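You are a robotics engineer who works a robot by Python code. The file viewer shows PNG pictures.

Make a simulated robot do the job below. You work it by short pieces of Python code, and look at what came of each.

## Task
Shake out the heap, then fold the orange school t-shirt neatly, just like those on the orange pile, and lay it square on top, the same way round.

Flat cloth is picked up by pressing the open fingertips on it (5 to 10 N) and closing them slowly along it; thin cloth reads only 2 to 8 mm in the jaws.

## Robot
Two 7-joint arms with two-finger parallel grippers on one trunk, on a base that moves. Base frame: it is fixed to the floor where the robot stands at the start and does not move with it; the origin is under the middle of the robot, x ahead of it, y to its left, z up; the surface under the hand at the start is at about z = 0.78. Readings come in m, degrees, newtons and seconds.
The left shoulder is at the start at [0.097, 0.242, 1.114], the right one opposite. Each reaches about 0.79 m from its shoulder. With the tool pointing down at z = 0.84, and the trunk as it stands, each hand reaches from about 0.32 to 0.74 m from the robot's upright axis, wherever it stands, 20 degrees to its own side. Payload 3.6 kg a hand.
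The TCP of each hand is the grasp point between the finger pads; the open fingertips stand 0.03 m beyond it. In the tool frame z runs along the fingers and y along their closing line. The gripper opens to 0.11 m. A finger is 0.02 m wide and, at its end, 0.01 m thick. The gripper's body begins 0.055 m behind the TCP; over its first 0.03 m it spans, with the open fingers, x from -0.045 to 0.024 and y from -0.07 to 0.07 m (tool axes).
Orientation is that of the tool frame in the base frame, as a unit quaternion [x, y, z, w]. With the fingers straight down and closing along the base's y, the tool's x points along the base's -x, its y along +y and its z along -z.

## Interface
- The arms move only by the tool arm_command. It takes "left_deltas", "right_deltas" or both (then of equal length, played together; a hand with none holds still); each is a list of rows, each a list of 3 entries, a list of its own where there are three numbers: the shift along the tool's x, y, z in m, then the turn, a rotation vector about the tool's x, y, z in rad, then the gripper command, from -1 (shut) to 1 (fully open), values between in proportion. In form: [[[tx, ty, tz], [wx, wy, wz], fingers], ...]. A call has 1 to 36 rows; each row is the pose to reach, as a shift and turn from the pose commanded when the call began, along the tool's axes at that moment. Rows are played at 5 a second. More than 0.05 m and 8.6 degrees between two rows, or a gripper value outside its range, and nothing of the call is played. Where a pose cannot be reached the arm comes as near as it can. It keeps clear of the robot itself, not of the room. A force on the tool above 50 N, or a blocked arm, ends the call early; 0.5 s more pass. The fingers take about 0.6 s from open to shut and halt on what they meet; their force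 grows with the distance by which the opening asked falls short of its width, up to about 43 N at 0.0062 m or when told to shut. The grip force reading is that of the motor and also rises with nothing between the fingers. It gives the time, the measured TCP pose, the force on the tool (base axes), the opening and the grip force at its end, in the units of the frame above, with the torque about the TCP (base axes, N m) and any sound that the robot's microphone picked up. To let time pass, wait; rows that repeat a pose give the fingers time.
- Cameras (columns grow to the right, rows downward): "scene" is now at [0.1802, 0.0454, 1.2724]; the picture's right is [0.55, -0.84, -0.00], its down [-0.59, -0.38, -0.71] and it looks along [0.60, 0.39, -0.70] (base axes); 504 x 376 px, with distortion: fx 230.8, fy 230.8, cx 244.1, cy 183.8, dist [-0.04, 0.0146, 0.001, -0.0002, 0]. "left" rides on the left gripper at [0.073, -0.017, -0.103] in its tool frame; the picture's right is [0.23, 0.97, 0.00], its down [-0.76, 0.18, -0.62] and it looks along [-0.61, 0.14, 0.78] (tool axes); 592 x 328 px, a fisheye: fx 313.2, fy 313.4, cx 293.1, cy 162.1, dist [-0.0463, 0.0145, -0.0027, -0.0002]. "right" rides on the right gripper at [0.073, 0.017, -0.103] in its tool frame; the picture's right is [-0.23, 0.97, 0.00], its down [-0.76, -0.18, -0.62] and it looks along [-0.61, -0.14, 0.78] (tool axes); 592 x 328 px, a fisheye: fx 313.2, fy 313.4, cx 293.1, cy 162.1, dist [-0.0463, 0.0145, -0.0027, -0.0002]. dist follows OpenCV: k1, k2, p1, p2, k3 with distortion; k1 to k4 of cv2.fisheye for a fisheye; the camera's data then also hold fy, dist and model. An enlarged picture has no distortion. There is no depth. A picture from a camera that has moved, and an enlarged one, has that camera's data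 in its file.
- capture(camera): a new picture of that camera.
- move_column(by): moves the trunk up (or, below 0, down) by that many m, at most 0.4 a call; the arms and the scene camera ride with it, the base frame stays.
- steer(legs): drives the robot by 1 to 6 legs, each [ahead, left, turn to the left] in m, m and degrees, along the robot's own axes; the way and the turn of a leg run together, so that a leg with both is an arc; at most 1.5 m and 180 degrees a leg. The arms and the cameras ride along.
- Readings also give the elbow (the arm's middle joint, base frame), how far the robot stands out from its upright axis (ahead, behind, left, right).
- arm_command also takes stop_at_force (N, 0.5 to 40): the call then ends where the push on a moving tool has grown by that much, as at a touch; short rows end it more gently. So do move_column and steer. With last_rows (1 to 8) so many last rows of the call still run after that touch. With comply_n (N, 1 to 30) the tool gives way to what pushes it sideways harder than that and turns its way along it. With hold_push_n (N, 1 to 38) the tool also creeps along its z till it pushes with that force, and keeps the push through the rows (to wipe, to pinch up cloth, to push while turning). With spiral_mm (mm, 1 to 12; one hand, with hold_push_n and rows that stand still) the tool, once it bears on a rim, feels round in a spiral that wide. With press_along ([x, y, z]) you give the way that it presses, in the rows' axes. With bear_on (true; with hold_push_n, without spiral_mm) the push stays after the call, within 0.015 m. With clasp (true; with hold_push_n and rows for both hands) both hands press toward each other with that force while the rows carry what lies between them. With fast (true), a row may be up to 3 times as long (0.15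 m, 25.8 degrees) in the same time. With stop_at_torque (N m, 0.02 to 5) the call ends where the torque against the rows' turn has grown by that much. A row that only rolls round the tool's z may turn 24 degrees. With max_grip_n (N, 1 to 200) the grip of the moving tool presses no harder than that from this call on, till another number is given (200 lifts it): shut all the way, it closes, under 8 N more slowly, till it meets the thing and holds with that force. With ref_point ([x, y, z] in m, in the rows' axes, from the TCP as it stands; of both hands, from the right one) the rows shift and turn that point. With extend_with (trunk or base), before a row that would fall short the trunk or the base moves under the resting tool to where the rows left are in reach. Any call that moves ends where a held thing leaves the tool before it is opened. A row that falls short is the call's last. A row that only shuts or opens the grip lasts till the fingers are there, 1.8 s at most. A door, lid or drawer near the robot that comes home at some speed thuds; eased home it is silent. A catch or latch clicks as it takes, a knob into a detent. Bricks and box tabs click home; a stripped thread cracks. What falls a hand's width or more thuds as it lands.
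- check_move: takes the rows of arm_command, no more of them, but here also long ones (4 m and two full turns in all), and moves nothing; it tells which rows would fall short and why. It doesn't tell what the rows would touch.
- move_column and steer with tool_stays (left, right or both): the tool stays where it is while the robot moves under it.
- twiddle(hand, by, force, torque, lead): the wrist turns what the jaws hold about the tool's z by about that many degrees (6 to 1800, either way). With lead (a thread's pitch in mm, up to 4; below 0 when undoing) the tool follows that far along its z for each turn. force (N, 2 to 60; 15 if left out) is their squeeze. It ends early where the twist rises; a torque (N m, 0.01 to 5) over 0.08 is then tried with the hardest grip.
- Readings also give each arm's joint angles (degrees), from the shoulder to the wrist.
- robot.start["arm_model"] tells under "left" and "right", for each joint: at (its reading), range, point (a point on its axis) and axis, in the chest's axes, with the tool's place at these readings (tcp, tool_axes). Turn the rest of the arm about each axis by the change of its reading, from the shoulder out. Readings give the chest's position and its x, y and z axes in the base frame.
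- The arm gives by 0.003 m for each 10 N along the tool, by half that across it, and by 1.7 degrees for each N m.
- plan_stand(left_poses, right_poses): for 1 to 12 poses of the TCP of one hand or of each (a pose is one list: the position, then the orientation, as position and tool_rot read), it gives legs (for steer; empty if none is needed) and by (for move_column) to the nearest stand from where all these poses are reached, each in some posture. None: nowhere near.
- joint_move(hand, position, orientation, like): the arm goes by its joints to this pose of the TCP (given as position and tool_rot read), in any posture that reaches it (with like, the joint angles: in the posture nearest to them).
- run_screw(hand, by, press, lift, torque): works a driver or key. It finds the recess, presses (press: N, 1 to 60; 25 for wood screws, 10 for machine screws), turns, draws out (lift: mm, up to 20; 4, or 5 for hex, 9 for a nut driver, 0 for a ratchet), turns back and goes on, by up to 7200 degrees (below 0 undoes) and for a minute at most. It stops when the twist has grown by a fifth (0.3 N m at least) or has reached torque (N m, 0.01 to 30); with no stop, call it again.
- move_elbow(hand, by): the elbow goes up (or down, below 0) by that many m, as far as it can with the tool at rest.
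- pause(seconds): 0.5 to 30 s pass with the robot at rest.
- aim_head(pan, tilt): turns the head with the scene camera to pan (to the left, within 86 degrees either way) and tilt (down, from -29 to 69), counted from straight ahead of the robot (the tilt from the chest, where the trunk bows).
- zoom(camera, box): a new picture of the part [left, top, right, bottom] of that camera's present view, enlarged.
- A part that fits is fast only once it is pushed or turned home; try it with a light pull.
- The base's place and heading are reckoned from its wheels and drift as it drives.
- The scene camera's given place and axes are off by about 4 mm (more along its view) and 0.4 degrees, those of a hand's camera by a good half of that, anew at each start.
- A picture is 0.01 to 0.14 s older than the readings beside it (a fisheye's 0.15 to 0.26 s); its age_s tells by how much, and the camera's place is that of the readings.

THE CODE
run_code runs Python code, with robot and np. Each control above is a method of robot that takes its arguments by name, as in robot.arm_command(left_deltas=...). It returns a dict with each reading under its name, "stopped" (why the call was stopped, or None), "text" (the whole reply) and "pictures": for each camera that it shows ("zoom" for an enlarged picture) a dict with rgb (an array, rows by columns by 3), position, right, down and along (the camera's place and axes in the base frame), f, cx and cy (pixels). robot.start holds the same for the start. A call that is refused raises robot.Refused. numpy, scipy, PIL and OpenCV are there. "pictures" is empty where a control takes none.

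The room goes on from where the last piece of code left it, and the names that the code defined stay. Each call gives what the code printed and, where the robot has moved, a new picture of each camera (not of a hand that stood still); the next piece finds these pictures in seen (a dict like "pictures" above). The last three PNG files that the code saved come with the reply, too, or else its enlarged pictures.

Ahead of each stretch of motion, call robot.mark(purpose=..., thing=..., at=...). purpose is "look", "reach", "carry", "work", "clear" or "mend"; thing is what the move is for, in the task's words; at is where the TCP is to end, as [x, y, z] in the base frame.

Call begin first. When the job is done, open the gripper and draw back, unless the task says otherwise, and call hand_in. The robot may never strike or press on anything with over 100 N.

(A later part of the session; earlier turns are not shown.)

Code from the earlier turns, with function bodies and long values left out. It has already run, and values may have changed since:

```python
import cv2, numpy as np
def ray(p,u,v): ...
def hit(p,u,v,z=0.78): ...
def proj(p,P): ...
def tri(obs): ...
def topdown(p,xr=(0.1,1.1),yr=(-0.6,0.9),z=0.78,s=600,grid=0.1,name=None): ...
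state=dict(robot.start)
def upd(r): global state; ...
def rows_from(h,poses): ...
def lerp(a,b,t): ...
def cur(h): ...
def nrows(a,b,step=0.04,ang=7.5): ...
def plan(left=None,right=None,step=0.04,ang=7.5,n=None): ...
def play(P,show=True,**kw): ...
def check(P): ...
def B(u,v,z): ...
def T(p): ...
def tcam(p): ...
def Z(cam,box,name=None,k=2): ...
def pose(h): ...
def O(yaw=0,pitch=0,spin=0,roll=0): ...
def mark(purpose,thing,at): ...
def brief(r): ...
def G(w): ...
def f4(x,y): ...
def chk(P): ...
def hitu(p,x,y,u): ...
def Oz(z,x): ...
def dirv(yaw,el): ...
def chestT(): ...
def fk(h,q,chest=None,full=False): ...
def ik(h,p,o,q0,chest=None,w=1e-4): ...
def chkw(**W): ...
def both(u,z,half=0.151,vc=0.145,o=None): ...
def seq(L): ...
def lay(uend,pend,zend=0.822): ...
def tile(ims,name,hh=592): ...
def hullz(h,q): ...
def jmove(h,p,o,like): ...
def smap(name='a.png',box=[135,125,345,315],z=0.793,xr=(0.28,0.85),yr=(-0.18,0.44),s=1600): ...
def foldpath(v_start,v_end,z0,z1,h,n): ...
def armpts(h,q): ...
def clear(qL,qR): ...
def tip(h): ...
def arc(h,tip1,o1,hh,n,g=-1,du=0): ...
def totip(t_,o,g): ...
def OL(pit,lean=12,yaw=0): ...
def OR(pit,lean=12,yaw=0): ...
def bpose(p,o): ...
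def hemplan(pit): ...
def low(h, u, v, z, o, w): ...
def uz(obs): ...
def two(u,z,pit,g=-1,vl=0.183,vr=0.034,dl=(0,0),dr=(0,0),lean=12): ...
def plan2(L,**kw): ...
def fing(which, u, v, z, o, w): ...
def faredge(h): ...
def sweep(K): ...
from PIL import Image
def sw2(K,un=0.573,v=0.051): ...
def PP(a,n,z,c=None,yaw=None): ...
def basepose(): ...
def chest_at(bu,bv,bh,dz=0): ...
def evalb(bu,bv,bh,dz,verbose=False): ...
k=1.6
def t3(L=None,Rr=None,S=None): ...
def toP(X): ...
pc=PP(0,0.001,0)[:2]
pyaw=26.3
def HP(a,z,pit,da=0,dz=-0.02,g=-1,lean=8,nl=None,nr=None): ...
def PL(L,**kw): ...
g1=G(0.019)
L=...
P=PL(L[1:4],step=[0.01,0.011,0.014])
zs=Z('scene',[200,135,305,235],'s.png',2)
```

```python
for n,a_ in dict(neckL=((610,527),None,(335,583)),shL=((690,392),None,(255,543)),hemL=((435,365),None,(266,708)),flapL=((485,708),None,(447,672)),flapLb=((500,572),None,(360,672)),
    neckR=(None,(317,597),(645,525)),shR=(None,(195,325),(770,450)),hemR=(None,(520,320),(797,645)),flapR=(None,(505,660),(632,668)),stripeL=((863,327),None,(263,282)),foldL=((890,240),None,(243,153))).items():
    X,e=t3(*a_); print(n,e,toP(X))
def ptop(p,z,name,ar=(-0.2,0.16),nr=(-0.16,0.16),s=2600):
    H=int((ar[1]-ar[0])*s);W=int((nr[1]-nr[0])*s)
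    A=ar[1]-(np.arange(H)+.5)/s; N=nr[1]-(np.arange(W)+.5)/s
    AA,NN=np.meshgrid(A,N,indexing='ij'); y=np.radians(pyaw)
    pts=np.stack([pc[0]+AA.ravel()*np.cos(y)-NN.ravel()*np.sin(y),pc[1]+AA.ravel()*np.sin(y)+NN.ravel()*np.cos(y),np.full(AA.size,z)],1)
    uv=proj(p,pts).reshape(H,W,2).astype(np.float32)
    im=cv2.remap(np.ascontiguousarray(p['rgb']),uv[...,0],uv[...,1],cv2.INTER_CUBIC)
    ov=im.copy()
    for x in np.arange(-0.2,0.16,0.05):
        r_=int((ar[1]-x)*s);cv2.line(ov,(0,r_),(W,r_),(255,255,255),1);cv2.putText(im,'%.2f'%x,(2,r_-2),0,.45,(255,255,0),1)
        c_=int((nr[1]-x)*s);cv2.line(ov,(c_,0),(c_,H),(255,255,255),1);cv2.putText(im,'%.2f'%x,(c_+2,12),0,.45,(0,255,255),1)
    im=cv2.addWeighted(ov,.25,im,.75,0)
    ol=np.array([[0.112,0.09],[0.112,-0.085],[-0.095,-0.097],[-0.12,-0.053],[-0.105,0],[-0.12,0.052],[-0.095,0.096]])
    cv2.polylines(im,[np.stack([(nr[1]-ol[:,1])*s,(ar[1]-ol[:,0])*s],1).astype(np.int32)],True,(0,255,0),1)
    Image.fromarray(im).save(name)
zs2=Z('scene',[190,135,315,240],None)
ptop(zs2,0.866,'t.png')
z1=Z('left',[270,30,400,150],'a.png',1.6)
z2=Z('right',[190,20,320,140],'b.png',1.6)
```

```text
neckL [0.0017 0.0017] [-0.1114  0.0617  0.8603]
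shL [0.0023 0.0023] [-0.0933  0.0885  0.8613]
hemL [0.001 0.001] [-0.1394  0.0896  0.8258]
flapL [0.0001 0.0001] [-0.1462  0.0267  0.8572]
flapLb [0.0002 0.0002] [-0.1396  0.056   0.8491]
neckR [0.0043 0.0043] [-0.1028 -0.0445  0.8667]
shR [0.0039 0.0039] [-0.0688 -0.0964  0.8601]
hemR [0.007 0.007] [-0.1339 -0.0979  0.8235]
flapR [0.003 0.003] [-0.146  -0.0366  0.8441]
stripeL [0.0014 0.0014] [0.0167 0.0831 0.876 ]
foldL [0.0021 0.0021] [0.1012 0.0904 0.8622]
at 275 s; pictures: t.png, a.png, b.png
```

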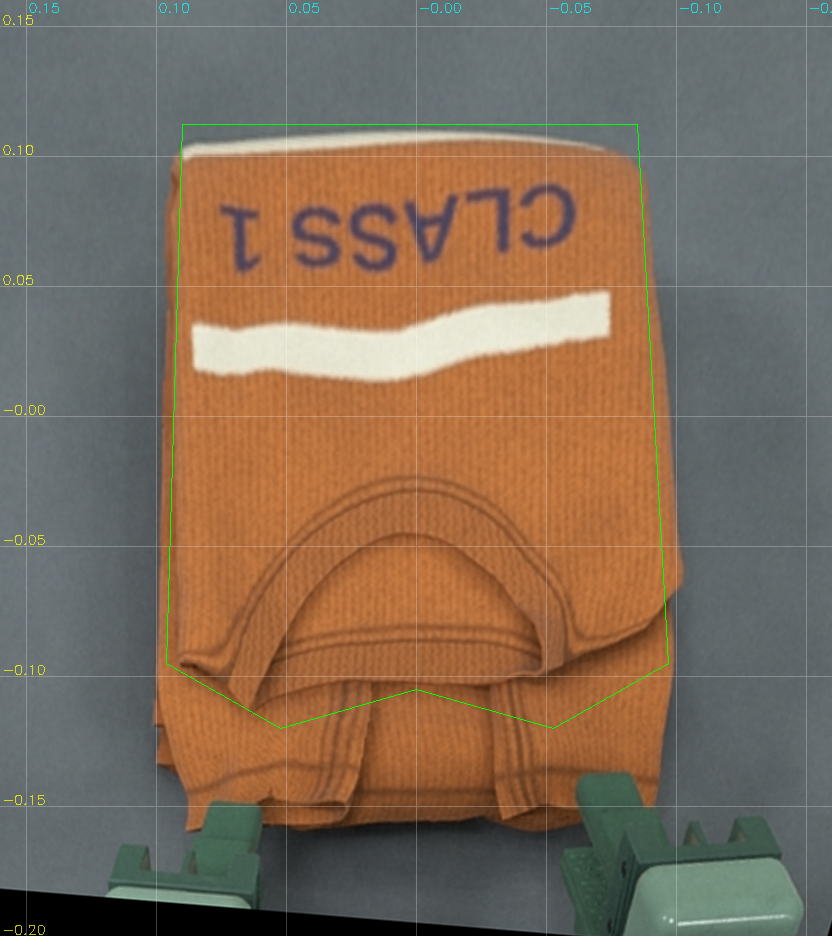

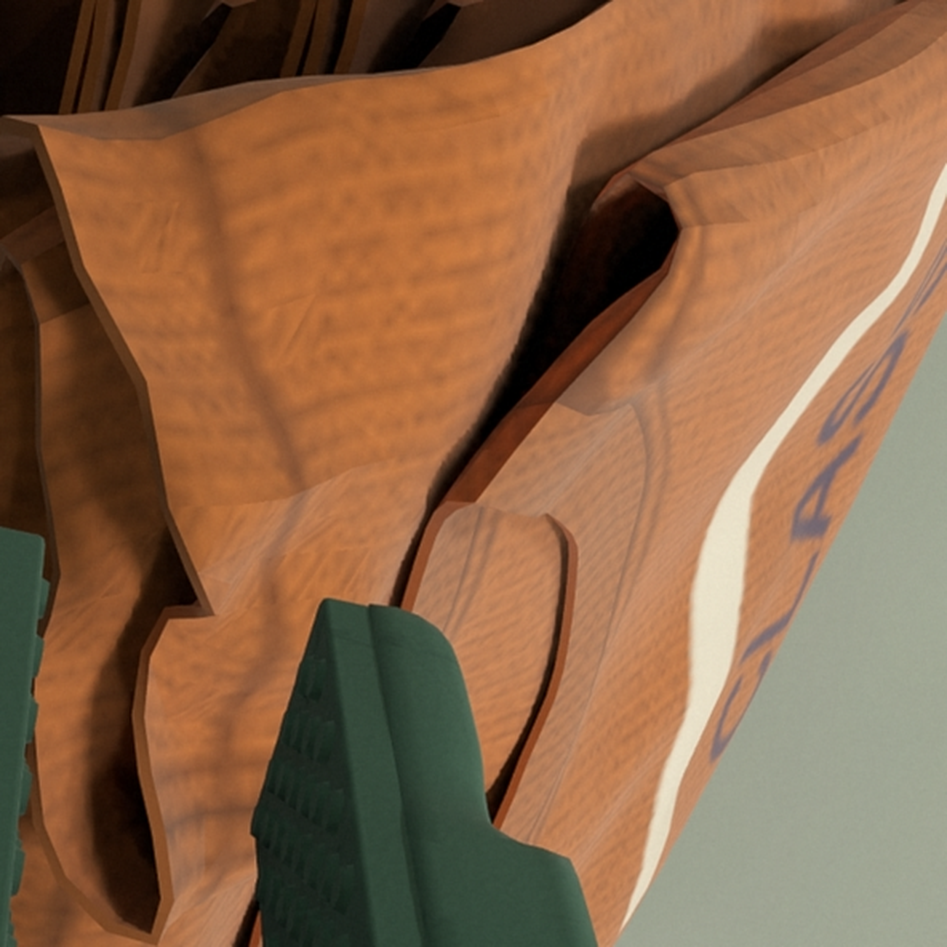

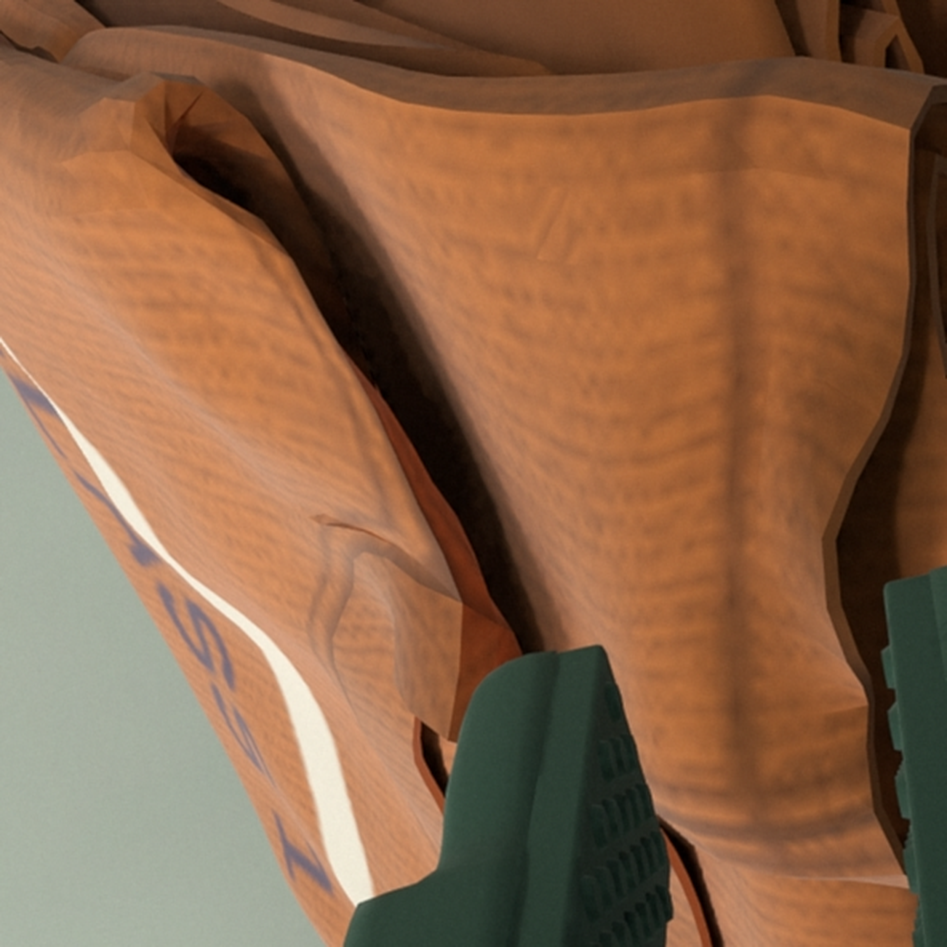

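```python
def LP(h,a,n,z,pit,w,lean=8,shut=False):
    o=(OL if h=='left' else OR)(pit,lean,pyaw); P_=PP(a,n,z)
    p,o,g=low(h,P_[0],P_[1],P_[2],o,w)
    return p,o,(-1 if shut else g)
mark('mend','orange t-shirt shoulders',PP(-0.10,0.07,0.88))
w=0.034
WL=[LP('left',-0.162,0.069,0.868,60,0.03),LP('left',-0.135,0.070,0.868,60,w),LP('left',-0.122,0.070,0.858,60,w),LP('left',-0.117,0.070,0.848,60,w)]
WR=[LP('right',-0.158,-0.063,0.868,60,0.03),LP('right',-0.128,-0.061,0.868,60,w),LP('right',-0.112,-0.060,0.858,60,w),LP('right',-0.106,-0.060,0.849,60,w)]
P=plan(left=WL,right=WR,step=0.016)
print(len(P['left']),chk(P))
r=play(P)
zl=Z('left',[230,20,400,160],'l.png',1.6)
zr=Z('right',[190,20,360,160],'r.png',1.6)
zs=Z('scene',[205,165,300,235],'s.png',2)
```

```text
7 every row is in reach
t=277.6 stop=None
 left p=[ 0.4243 -0.3227  0.877 ] F=[-1.1 -0.   1.3] open=0.0337 gf=0.1 q=[  66   20 -115  113   27 -112   61]
 right p=[ 0.4942 -0.4413  0.8826] F=[-3.  -2.3 10.3] open=0.0329 gf=0.0 q=[  56   37 -101  117    5  -84   34]
at 278 s; pictures: scene, right, left, l.png, r.png, s.png
```

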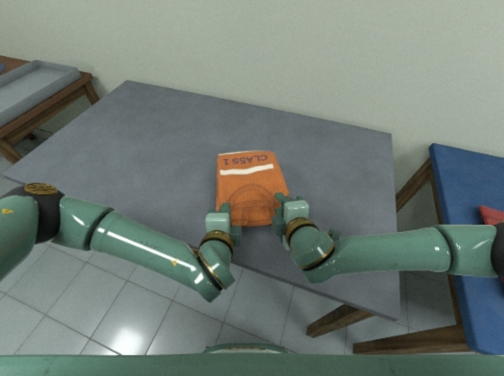

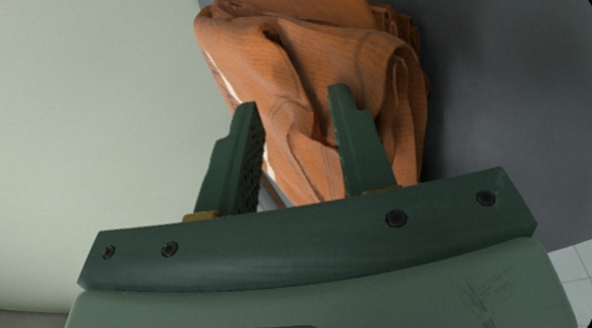

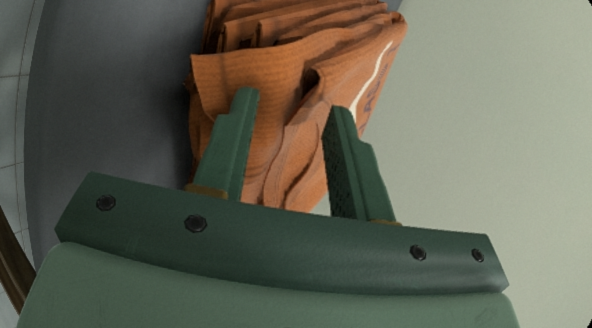

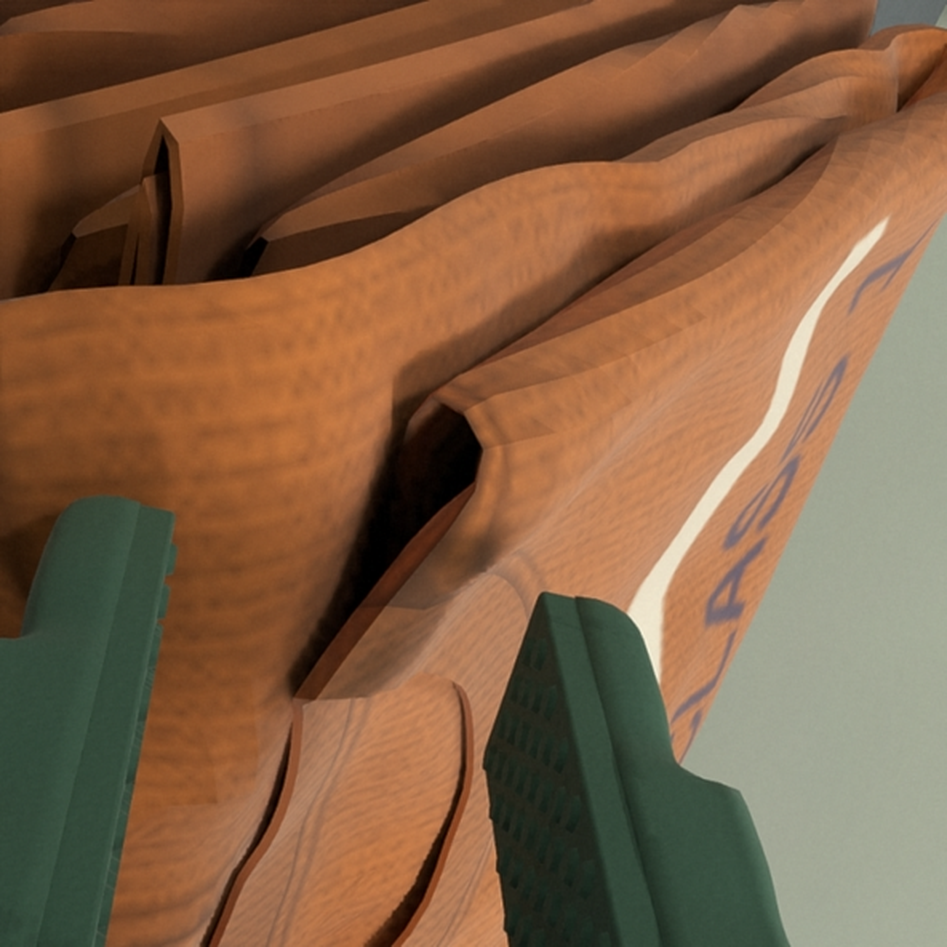

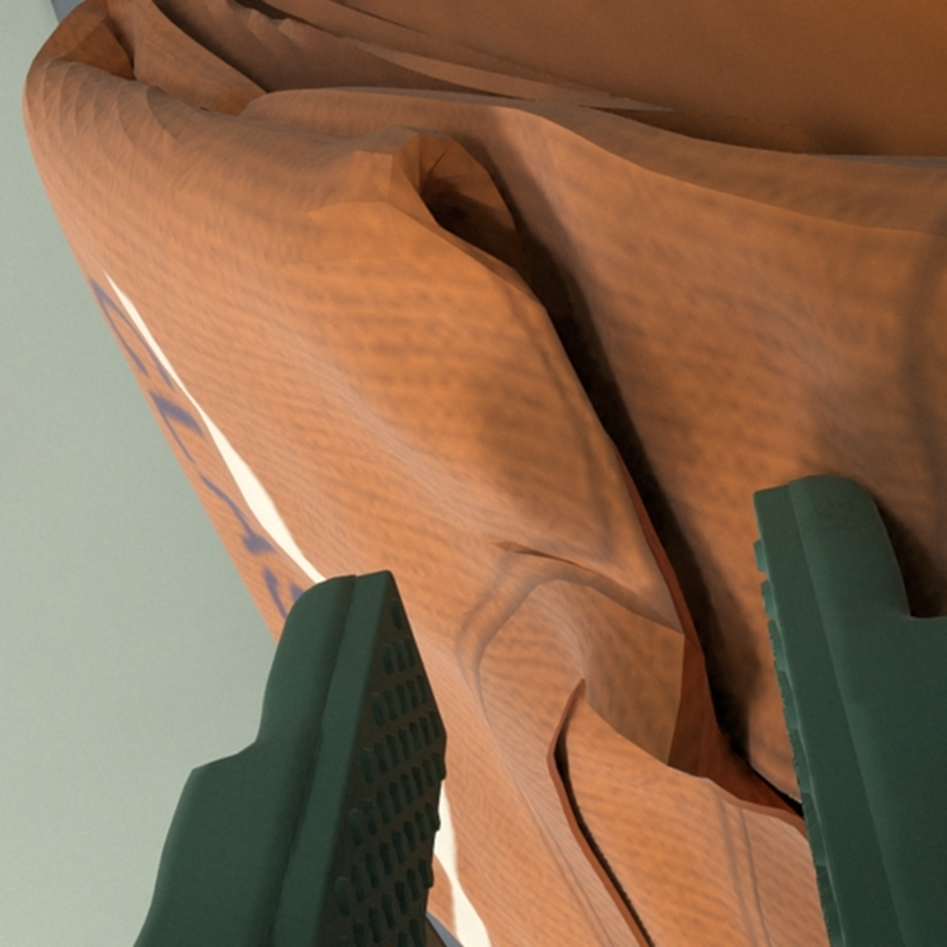

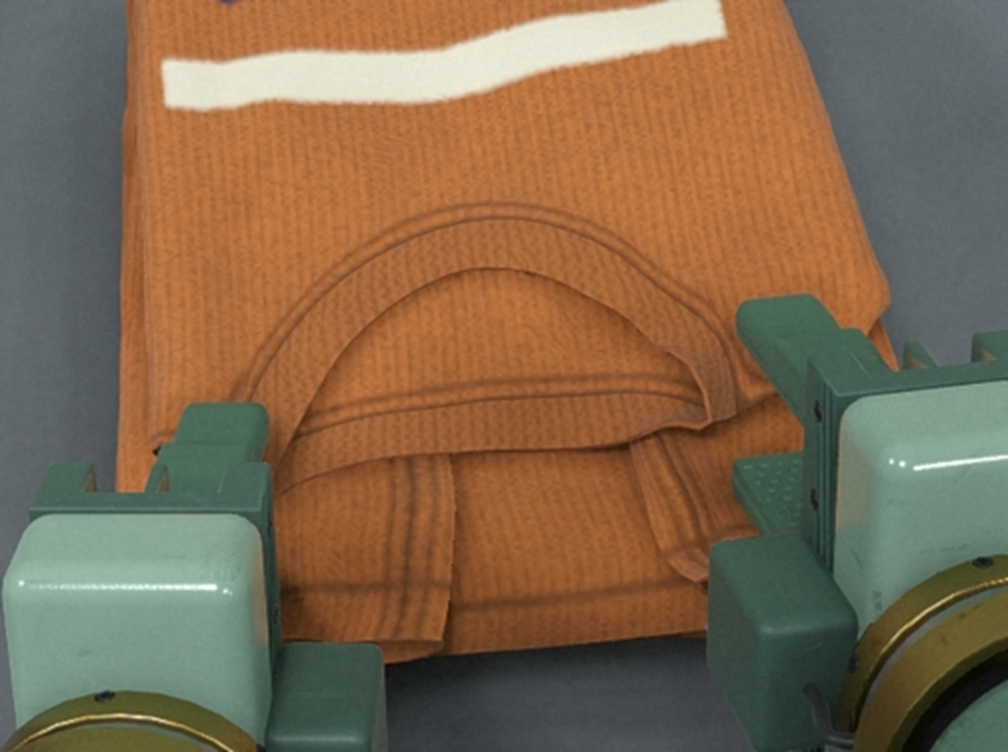

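```python
def hitn(p,x,y,n):
    y_=np.radians(pyaw); nv=np.array([-np.sin(y_),np.cos(y_),0]); d=ray(p,x,y); o=np.array(p['position'])
    t=(n-(o-np.r_[pc,0])@nv)/(d@nv); return toP(o+t*d)
def pads(h):
    p,o=pose(h); w_=state[h+'_opening']; y=o.apply([0,1,0]); y=y if y[2]>0 else -y
    return toP(tip(h)-y*w_/2),toP(tip(h)+y*w_/2)
print('L pads',pads('left')); print('R pads',pads('right'))
print('L pad corner',hitn(zl,172/k,515/k,0.080))
for n in (0.068,0.073,0.078): print('band',hitn(zl,368/k,607/k,n),'neck',hitn(zl,300/k,697/k,n-0.011))
print('R pad corner',hitn(zr,755/k,492/k,-0.070))
print(t3(None,(683,632),(737,412)),t3(None,(668,765),(708,425)))
print(toP(t3(None,(683,632),(737,412))[0]),toP(t3(None,(668,765),(708,425))[0]), toP(t3(None,(800,812),(650,440))[0]))
for n in (-0.052,-0.057,-0.062): print('band',hitn(zr,683/k,632/k,n),'under',hitn(zr,706/k,680/k,n),'neck',hitn(zr,668/k,765/k,n+0.012))
print('scene sees R lower pad inner corner', toP(hit(zs,735/2,460/2,pads('right')[0][2])), 'upper', toP(hit(zs,740/2,325/2,pads('right')[1][2])))
```

```text
L pads (array([-0.1173,  0.0697,  0.8475]), array([-0.1004,  0.0694,  0.8767]))
R pads (array([-0.1067, -0.0594,  0.8537]), array([-0.0905, -0.0594,  0.8823]))
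L pad corner [-0.1212  0.08    0.8489]
band [-0.1031  0.068   0.8623] neck [-0.1077  0.057   0.8596]
band [-0.1097  0.073   0.8649] neck [-0.1133  0.062   0.862 ]
band [-0.1162  0.078   0.8675] neck [-0.1189  0.067   0.8645]
R pad corner [-0.1069 -0.07    0.851 ]
(array([ 0.516 , -0.4215,  0.8597]), array([0.0044, 0.0044])) (array([ 0.5056, -0.4168,  0.8674]), array([0.0035, 0.0035]))
[-0.0962 -0.0556  0.8597] [-0.1034 -0.0467  0.8674] [-0.1026 -0.0325  0.8558]
band [-0.0975 -0.052   0.8566] under [-0.1055 -0.052   0.8592] neck [-0.1008 -0.04    0.8633]
band [-0.1034 -0.057   0.8594] under [-0.111  -0.057   0.8619] neck [-0.1058 -0.045   0.8655]
band [-0.1093 -0.062   0.8623] under [-0.1164 -0.062   0.8646] neck [-0.1109 -0.05    0.8677]
scene sees R lower pad inner corner [-0.1022 -0.0566  0.8537] upper [-0.0803 -0.0585  0.8823]
at 278 s; pictures: none, as the robot has not moved
```

```python
WL=[LP('left',-0.116,0.070,0.8515,60,w),LP('left',-0.104,0.070,0.8545,60,w),LP('left',-0.083,0.070,0.8575,60,w)]
WR=[LP('right',-0.106,-0.060,0.8545,60,w),LP('right',-0.094,-0.060,0.8555,60,w),LP('right',-0.070,-0.060,0.8585,60,w)]
P=plan(left=WL,right=WR,step=0.007)
r=play(P)
zl=Z('left',[230,20,400,160],'l.png',1.6)
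zr=Z('right',[190,20,360,160],'r.png',1.6)
zs=Z('scene',[205,165,300,235],'s.png',2)
print(pads('left'),pads('right'))
```

```text
t=279.5 stop=None
 left p=[ 0.4547 -0.3066  0.8872] F=[-0.6 -0.3  1.2] open=0.0337 gf=0.0 q=[  71   20 -115  111   27 -105   59]
 right p=[ 0.5285 -0.4249  0.8843] F=[-1.2 -1.1  2.1] open=0.0337 gf=0.2 q=[ 60  35 -99 112   9 -78  30]
(array([-0.083 ,  0.0704,  0.8577]), array([-0.066 ,  0.0704,  0.8869])) (array([-0.0693, -0.0599,  0.8547]), array([-0.0523, -0.06  ,  0.8838]))
at 280 s; pictures: scene, right, left, l.png, r.png, s.png
```

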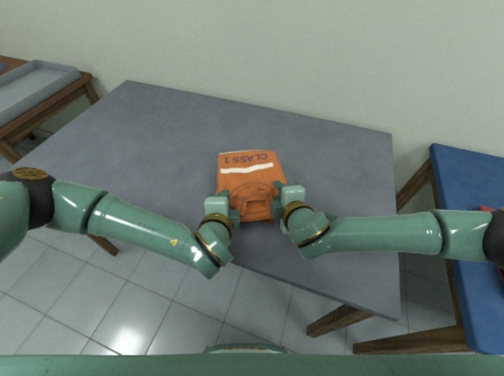

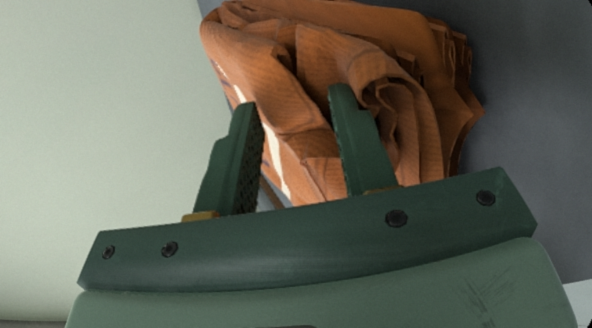

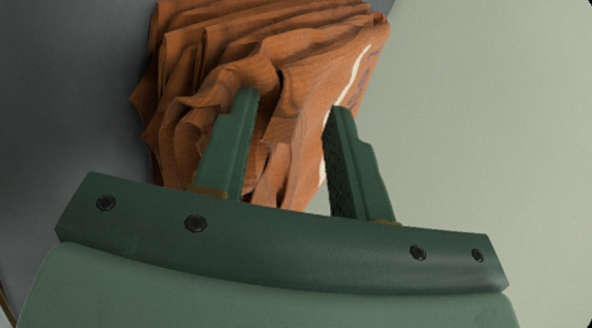

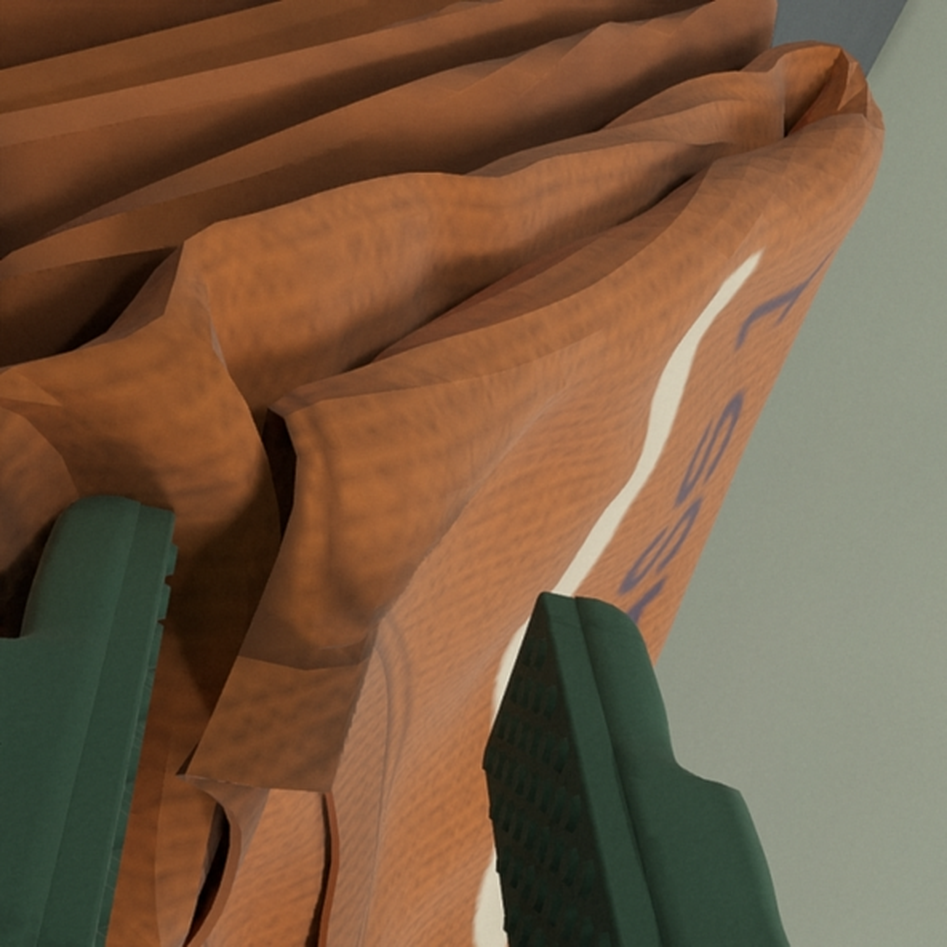

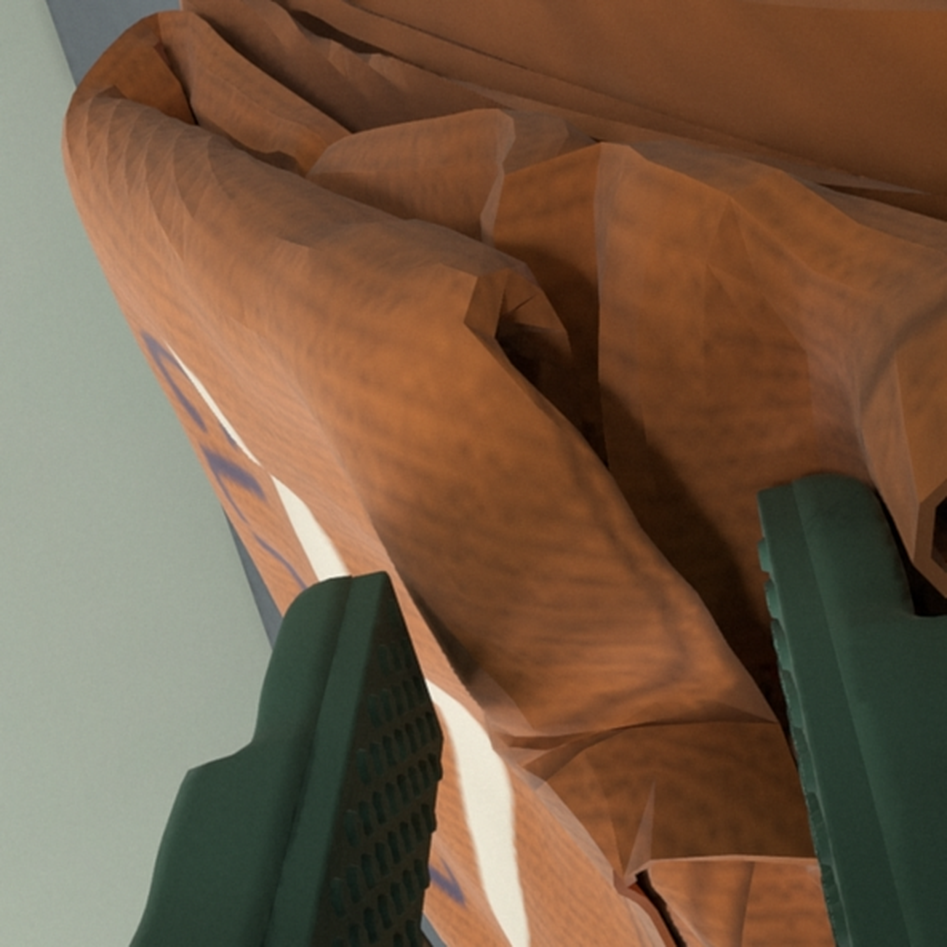

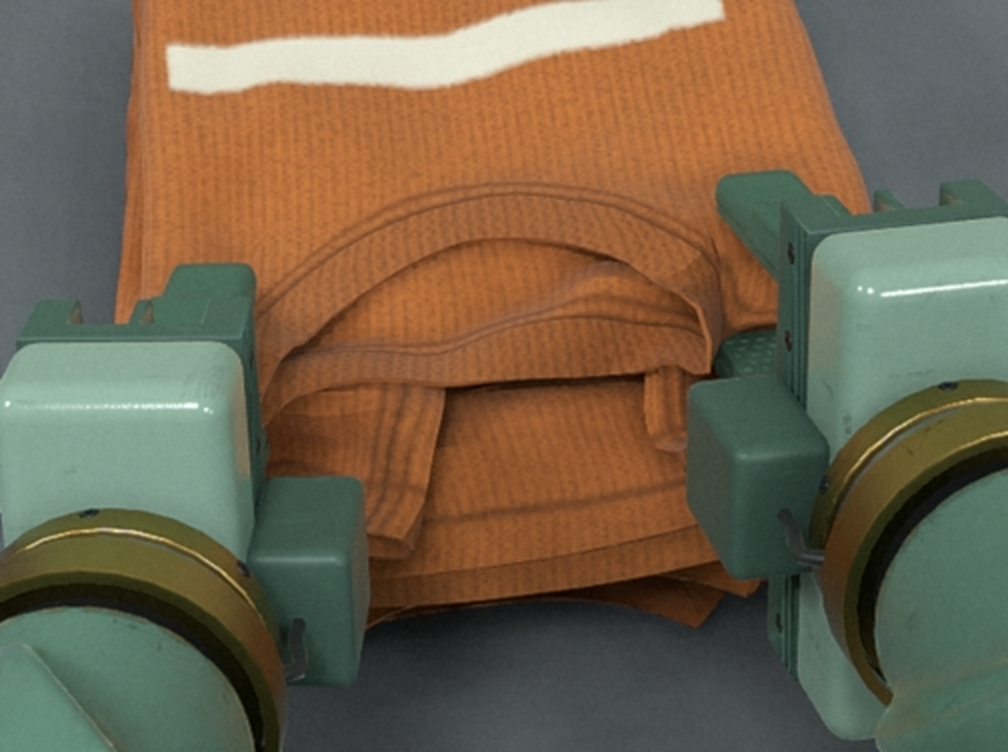

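```python
print('L neck',[hitn(zl,178/k,773/k,n) for n in (0.058,0.063)])
print('L band',[hitn(zl,240/k,657/k,n) for n in (0.069,0.074)])
print('L corner',[hitn(zl,275/k,408/k,n) for n in (0.086,0.091)])
print('L ruck',[hitn(zl,278/k,520/k,n) for n in (0.07,0.08)])
X,e=t3(None,(780,722),(720,335)); print('R band',toP(X),e)
X,e=t3(None,(815,860),(708,372)); print('R neck',toP(X),e)
print('R band',[hitn(zr,780/k,722/k,n) for n in (-0.052,-0.057)])
print('R edge',[hitn(zr,690/k,590/k,n) for n in (-0.068,-0.074)])
print('R corner',[hitn(zr,468/k,322/k,n) for n in (-0.092,-0.097)])
print(toP(hit(zs,500/2,385/2,0.868)),toP(hit(zs,500/2,597/2,0.845)),toP(hit(zs,170/2,68/2,0.876)))
z1=Z('left',[170,30,330,190],'l.png',1.6)
z2=Z('right',[280,20,440,180],'r.png',1.6)
```

```text
L neck [array([-0.0921,  0.058 ,  0.8678]), array([-0.0968,  0.063 ,  0.8703])]
L band [array([-0.0855,  0.069 ,  0.8682]), array([-0.0911,  0.074 ,  0.871 ])]
L corner [array([-0.0723,  0.086 ,  0.8594]), array([-0.0801,  0.091 ,  0.8634])]
L ruck [array([-0.0654,  0.07  ,  0.8589]), array([-0.079 ,  0.08  ,  0.8656])]
R band [-0.0744 -0.0546  0.8621] [0.005 0.005]
R neck [-0.0878 -0.0495  0.8677] [0.0036 0.0036]
R band [array([-0.0772, -0.052 ,  0.8588]), array([-0.0821, -0.057 ,  0.8617])]
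R edge [array([-0.0731, -0.068 ,  0.863 ]), array([-0.0804, -0.074 ,  0.8668])]
R corner [array([-0.0577, -0.092 ,  0.8698]), array([-0.0676, -0.097 ,  0.8737])]
[-0.0836  0.0021  0.868 ] [-0.1313  0.0064  0.845 ] [0.0229 0.0829 0.876 ]
at 280 s; pictures: l.png, r.png
```

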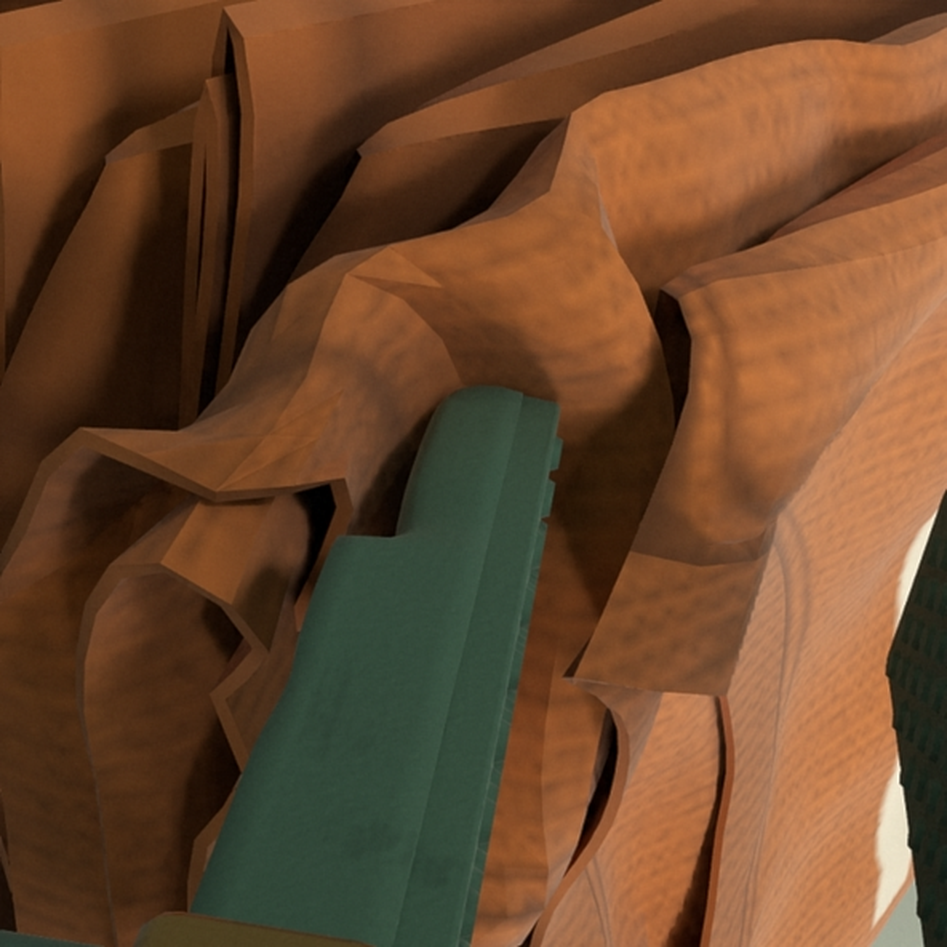

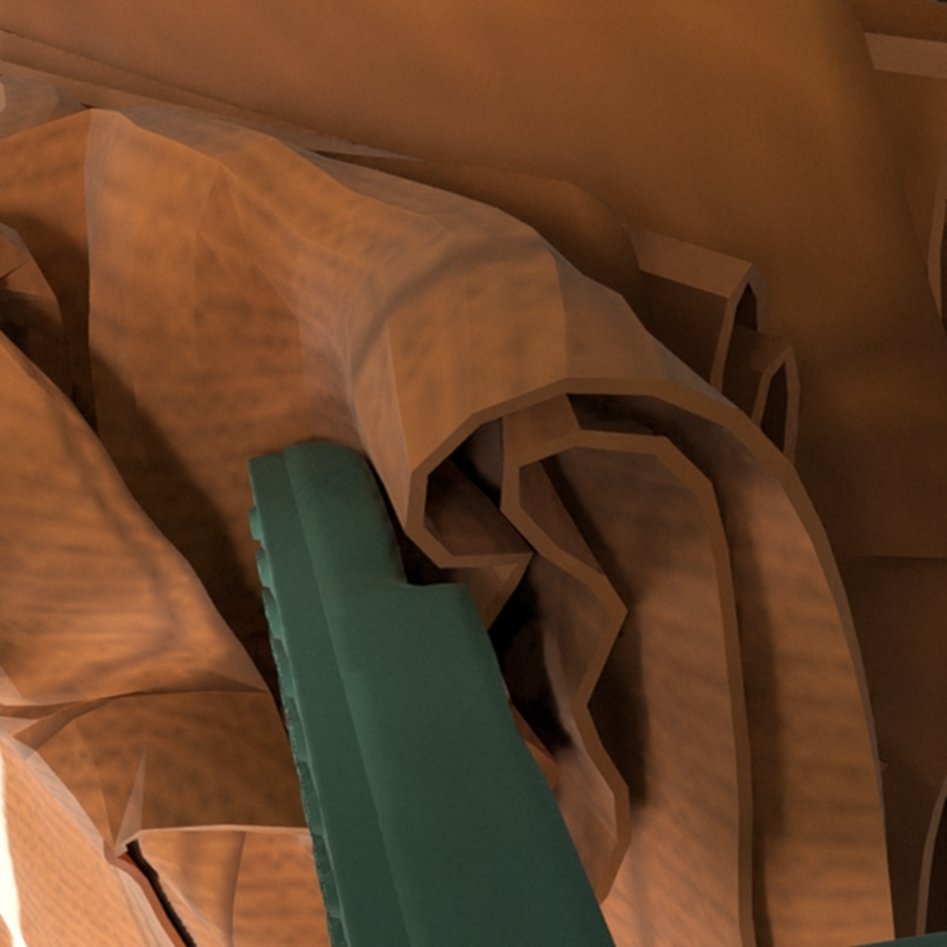

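```python
WL=[LP('left',-0.083,0.069,0.8615,57,0.034),LP('left',-0.082,0.069,0.863,54,0.024),LP('left',-0.082,0.069,0.864,53,0.014),LP('left',-0.082,0.069,0.865,53,0.004,shut=True)]
WR=[LP('right',-0.069,-0.060,0.859,57,0.034),LP('right',-0.069,-0.060,0.861,54,0.024),LP('right',-0.069,-0.060,0.863,53,0.014),LP('right',-0.069,-0.060,0.864,53,0.004,shut=True)]
P=plan(left=WL,right=WR,step=0.01)
r=play(P)
zl=Z('left',[220,20,390,160],'l.png',1.6)
zr=Z('right',[200,20,370,160],'r.png',1.6)
zs=Z('scene',[205,165,300,235],'s.png',2)
print(pads('left'),pads('right'))
```

```text
t=281.7 stop=None
 left p=[ 0.4516 -0.3099  0.8854] F=[0.2 0.3 0.4] open=0.0023 gf=43.0 q=[  72   21 -113  112   34 -102   56]
 right p=[ 0.5244 -0.4272  0.8833] F=[ 0.4 -0.3 -0.1] open=0.0054 gf=6.6 q=[ 61  36 -98 113  19 -78  27]
(array([-0.0813,  0.069 ,  0.8667]), array([-0.0799,  0.069 ,  0.8686])) (array([-0.069 , -0.0602,  0.8632]), array([-0.0658, -0.0602,  0.8676]))
at 282 s; pictures: scene, right, left, l.png, r.png, s.png
```

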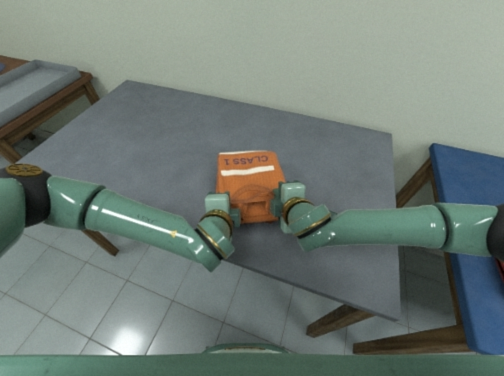

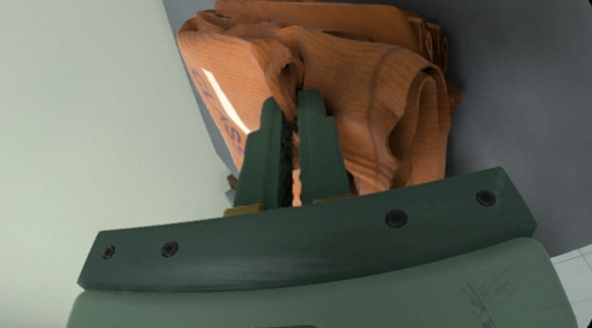

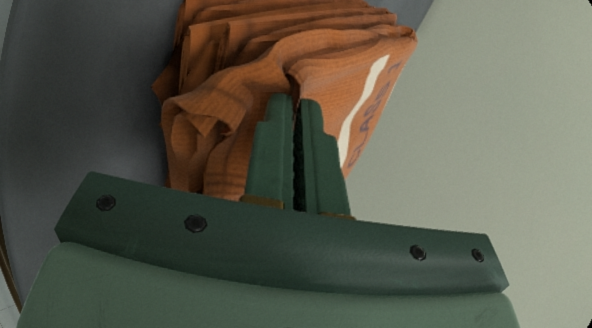

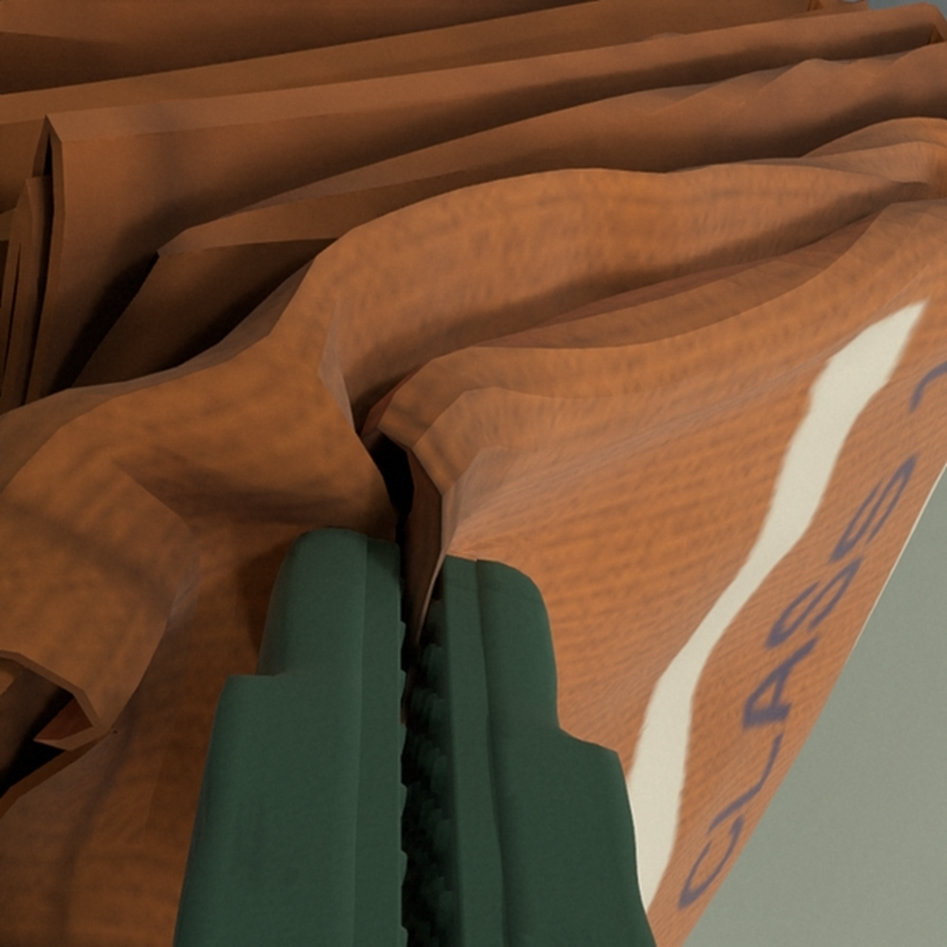

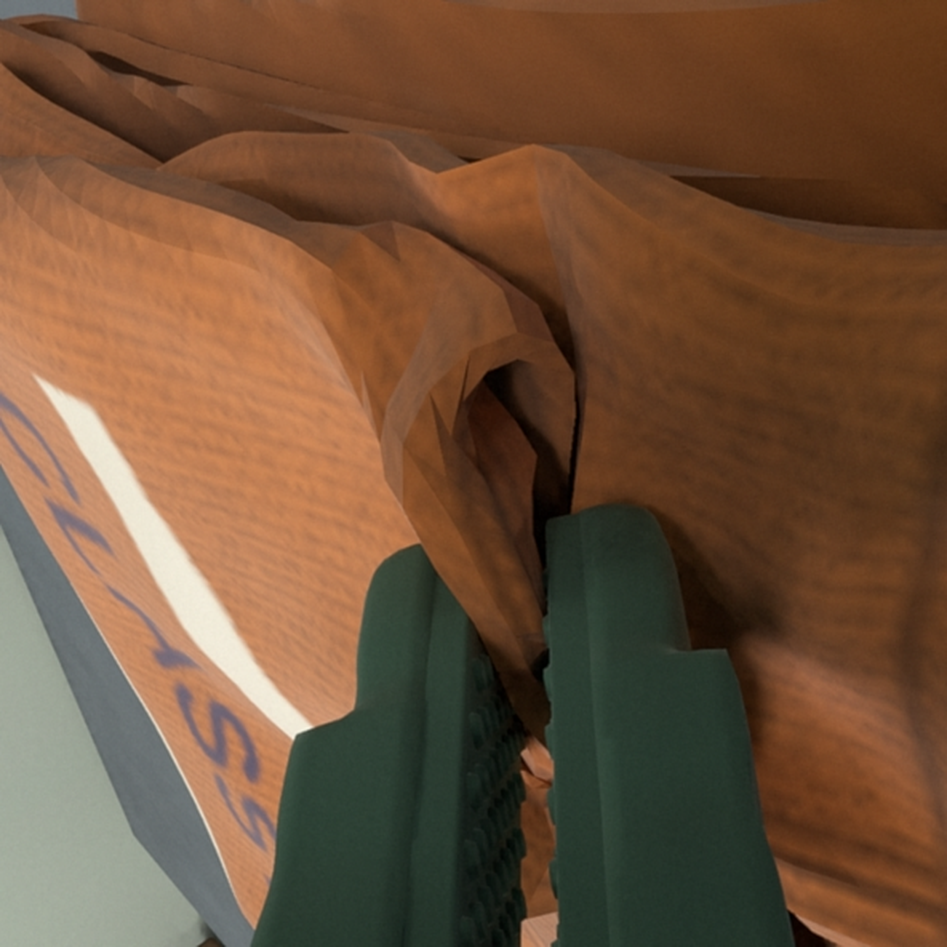

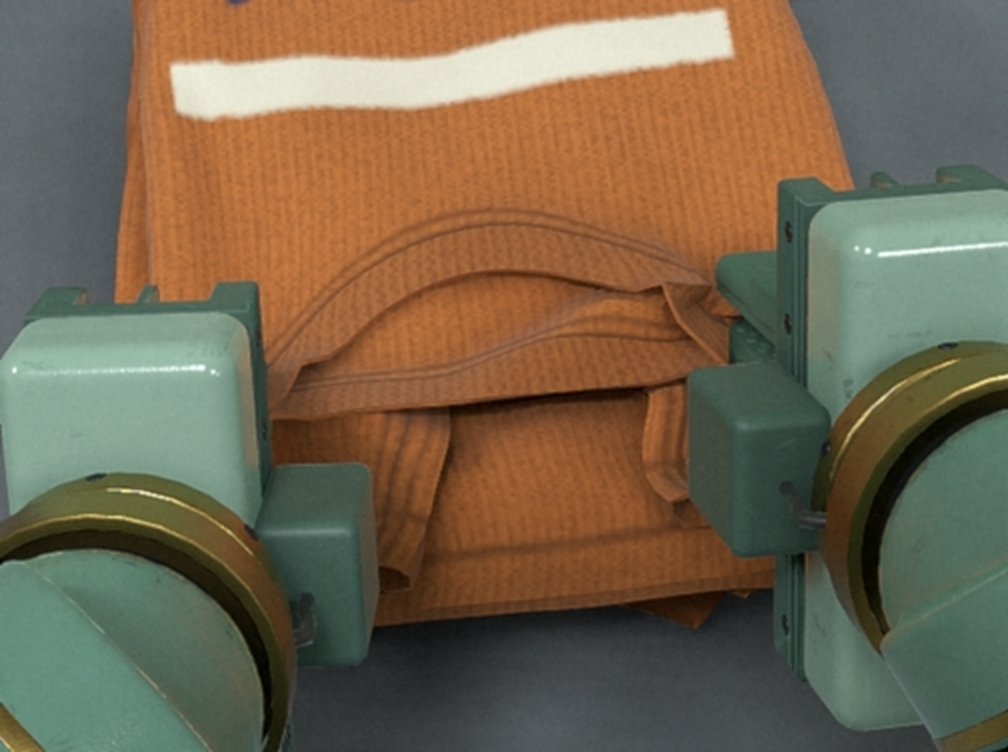

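```python
mark('mend','orange t-shirt shoulders',PP(-0.155,0.07,0.88))
WL=[LP('left',-0.084,0.069,0.867,53,0.004,shut=True),LP('left',-0.130,0.068,0.866,55,0.004,shut=True)]
WR=[LP('right',-0.072,-0.060,0.866,53,0.004,shut=True),LP('right',-0.124,-0.061,0.866,55,0.004,shut=True)]
P=plan(left=WL,right=WR,step=0.008)
r=play(P)
zl=Z('left',[170,0,430,170],'l.png',1.6)
zr=Z('right',[160,0,420,170],'r.png',1.6)
zs=Z('scene',[200,140,305,240],'s.png',2)
print(pads('left'),pads('right'))
```

```text
t=283.8 stop=None
 left p=[ 0.4083 -0.3329  0.8844] F=[-0.2 -0.   0.4] open=0.0023 gf=43.0 q=[  66   21 -113  118   33 -113   61]
 right p=[ 0.4748 -0.4534  0.8846] F=[ 0.6 -0.1 -0.2] open=0.0052 gf=6.4 q=[  56   39 -100  123   13  -87   32]
(array([-0.1299,  0.0673,  0.8663]), array([-0.1286,  0.0673,  0.8681])) (array([-0.1244, -0.0616,  0.8654]), array([-0.1214, -0.0616,  0.8697]))
at 284 s; pictures: scene, right, left, l.png, r.png, s.png
```

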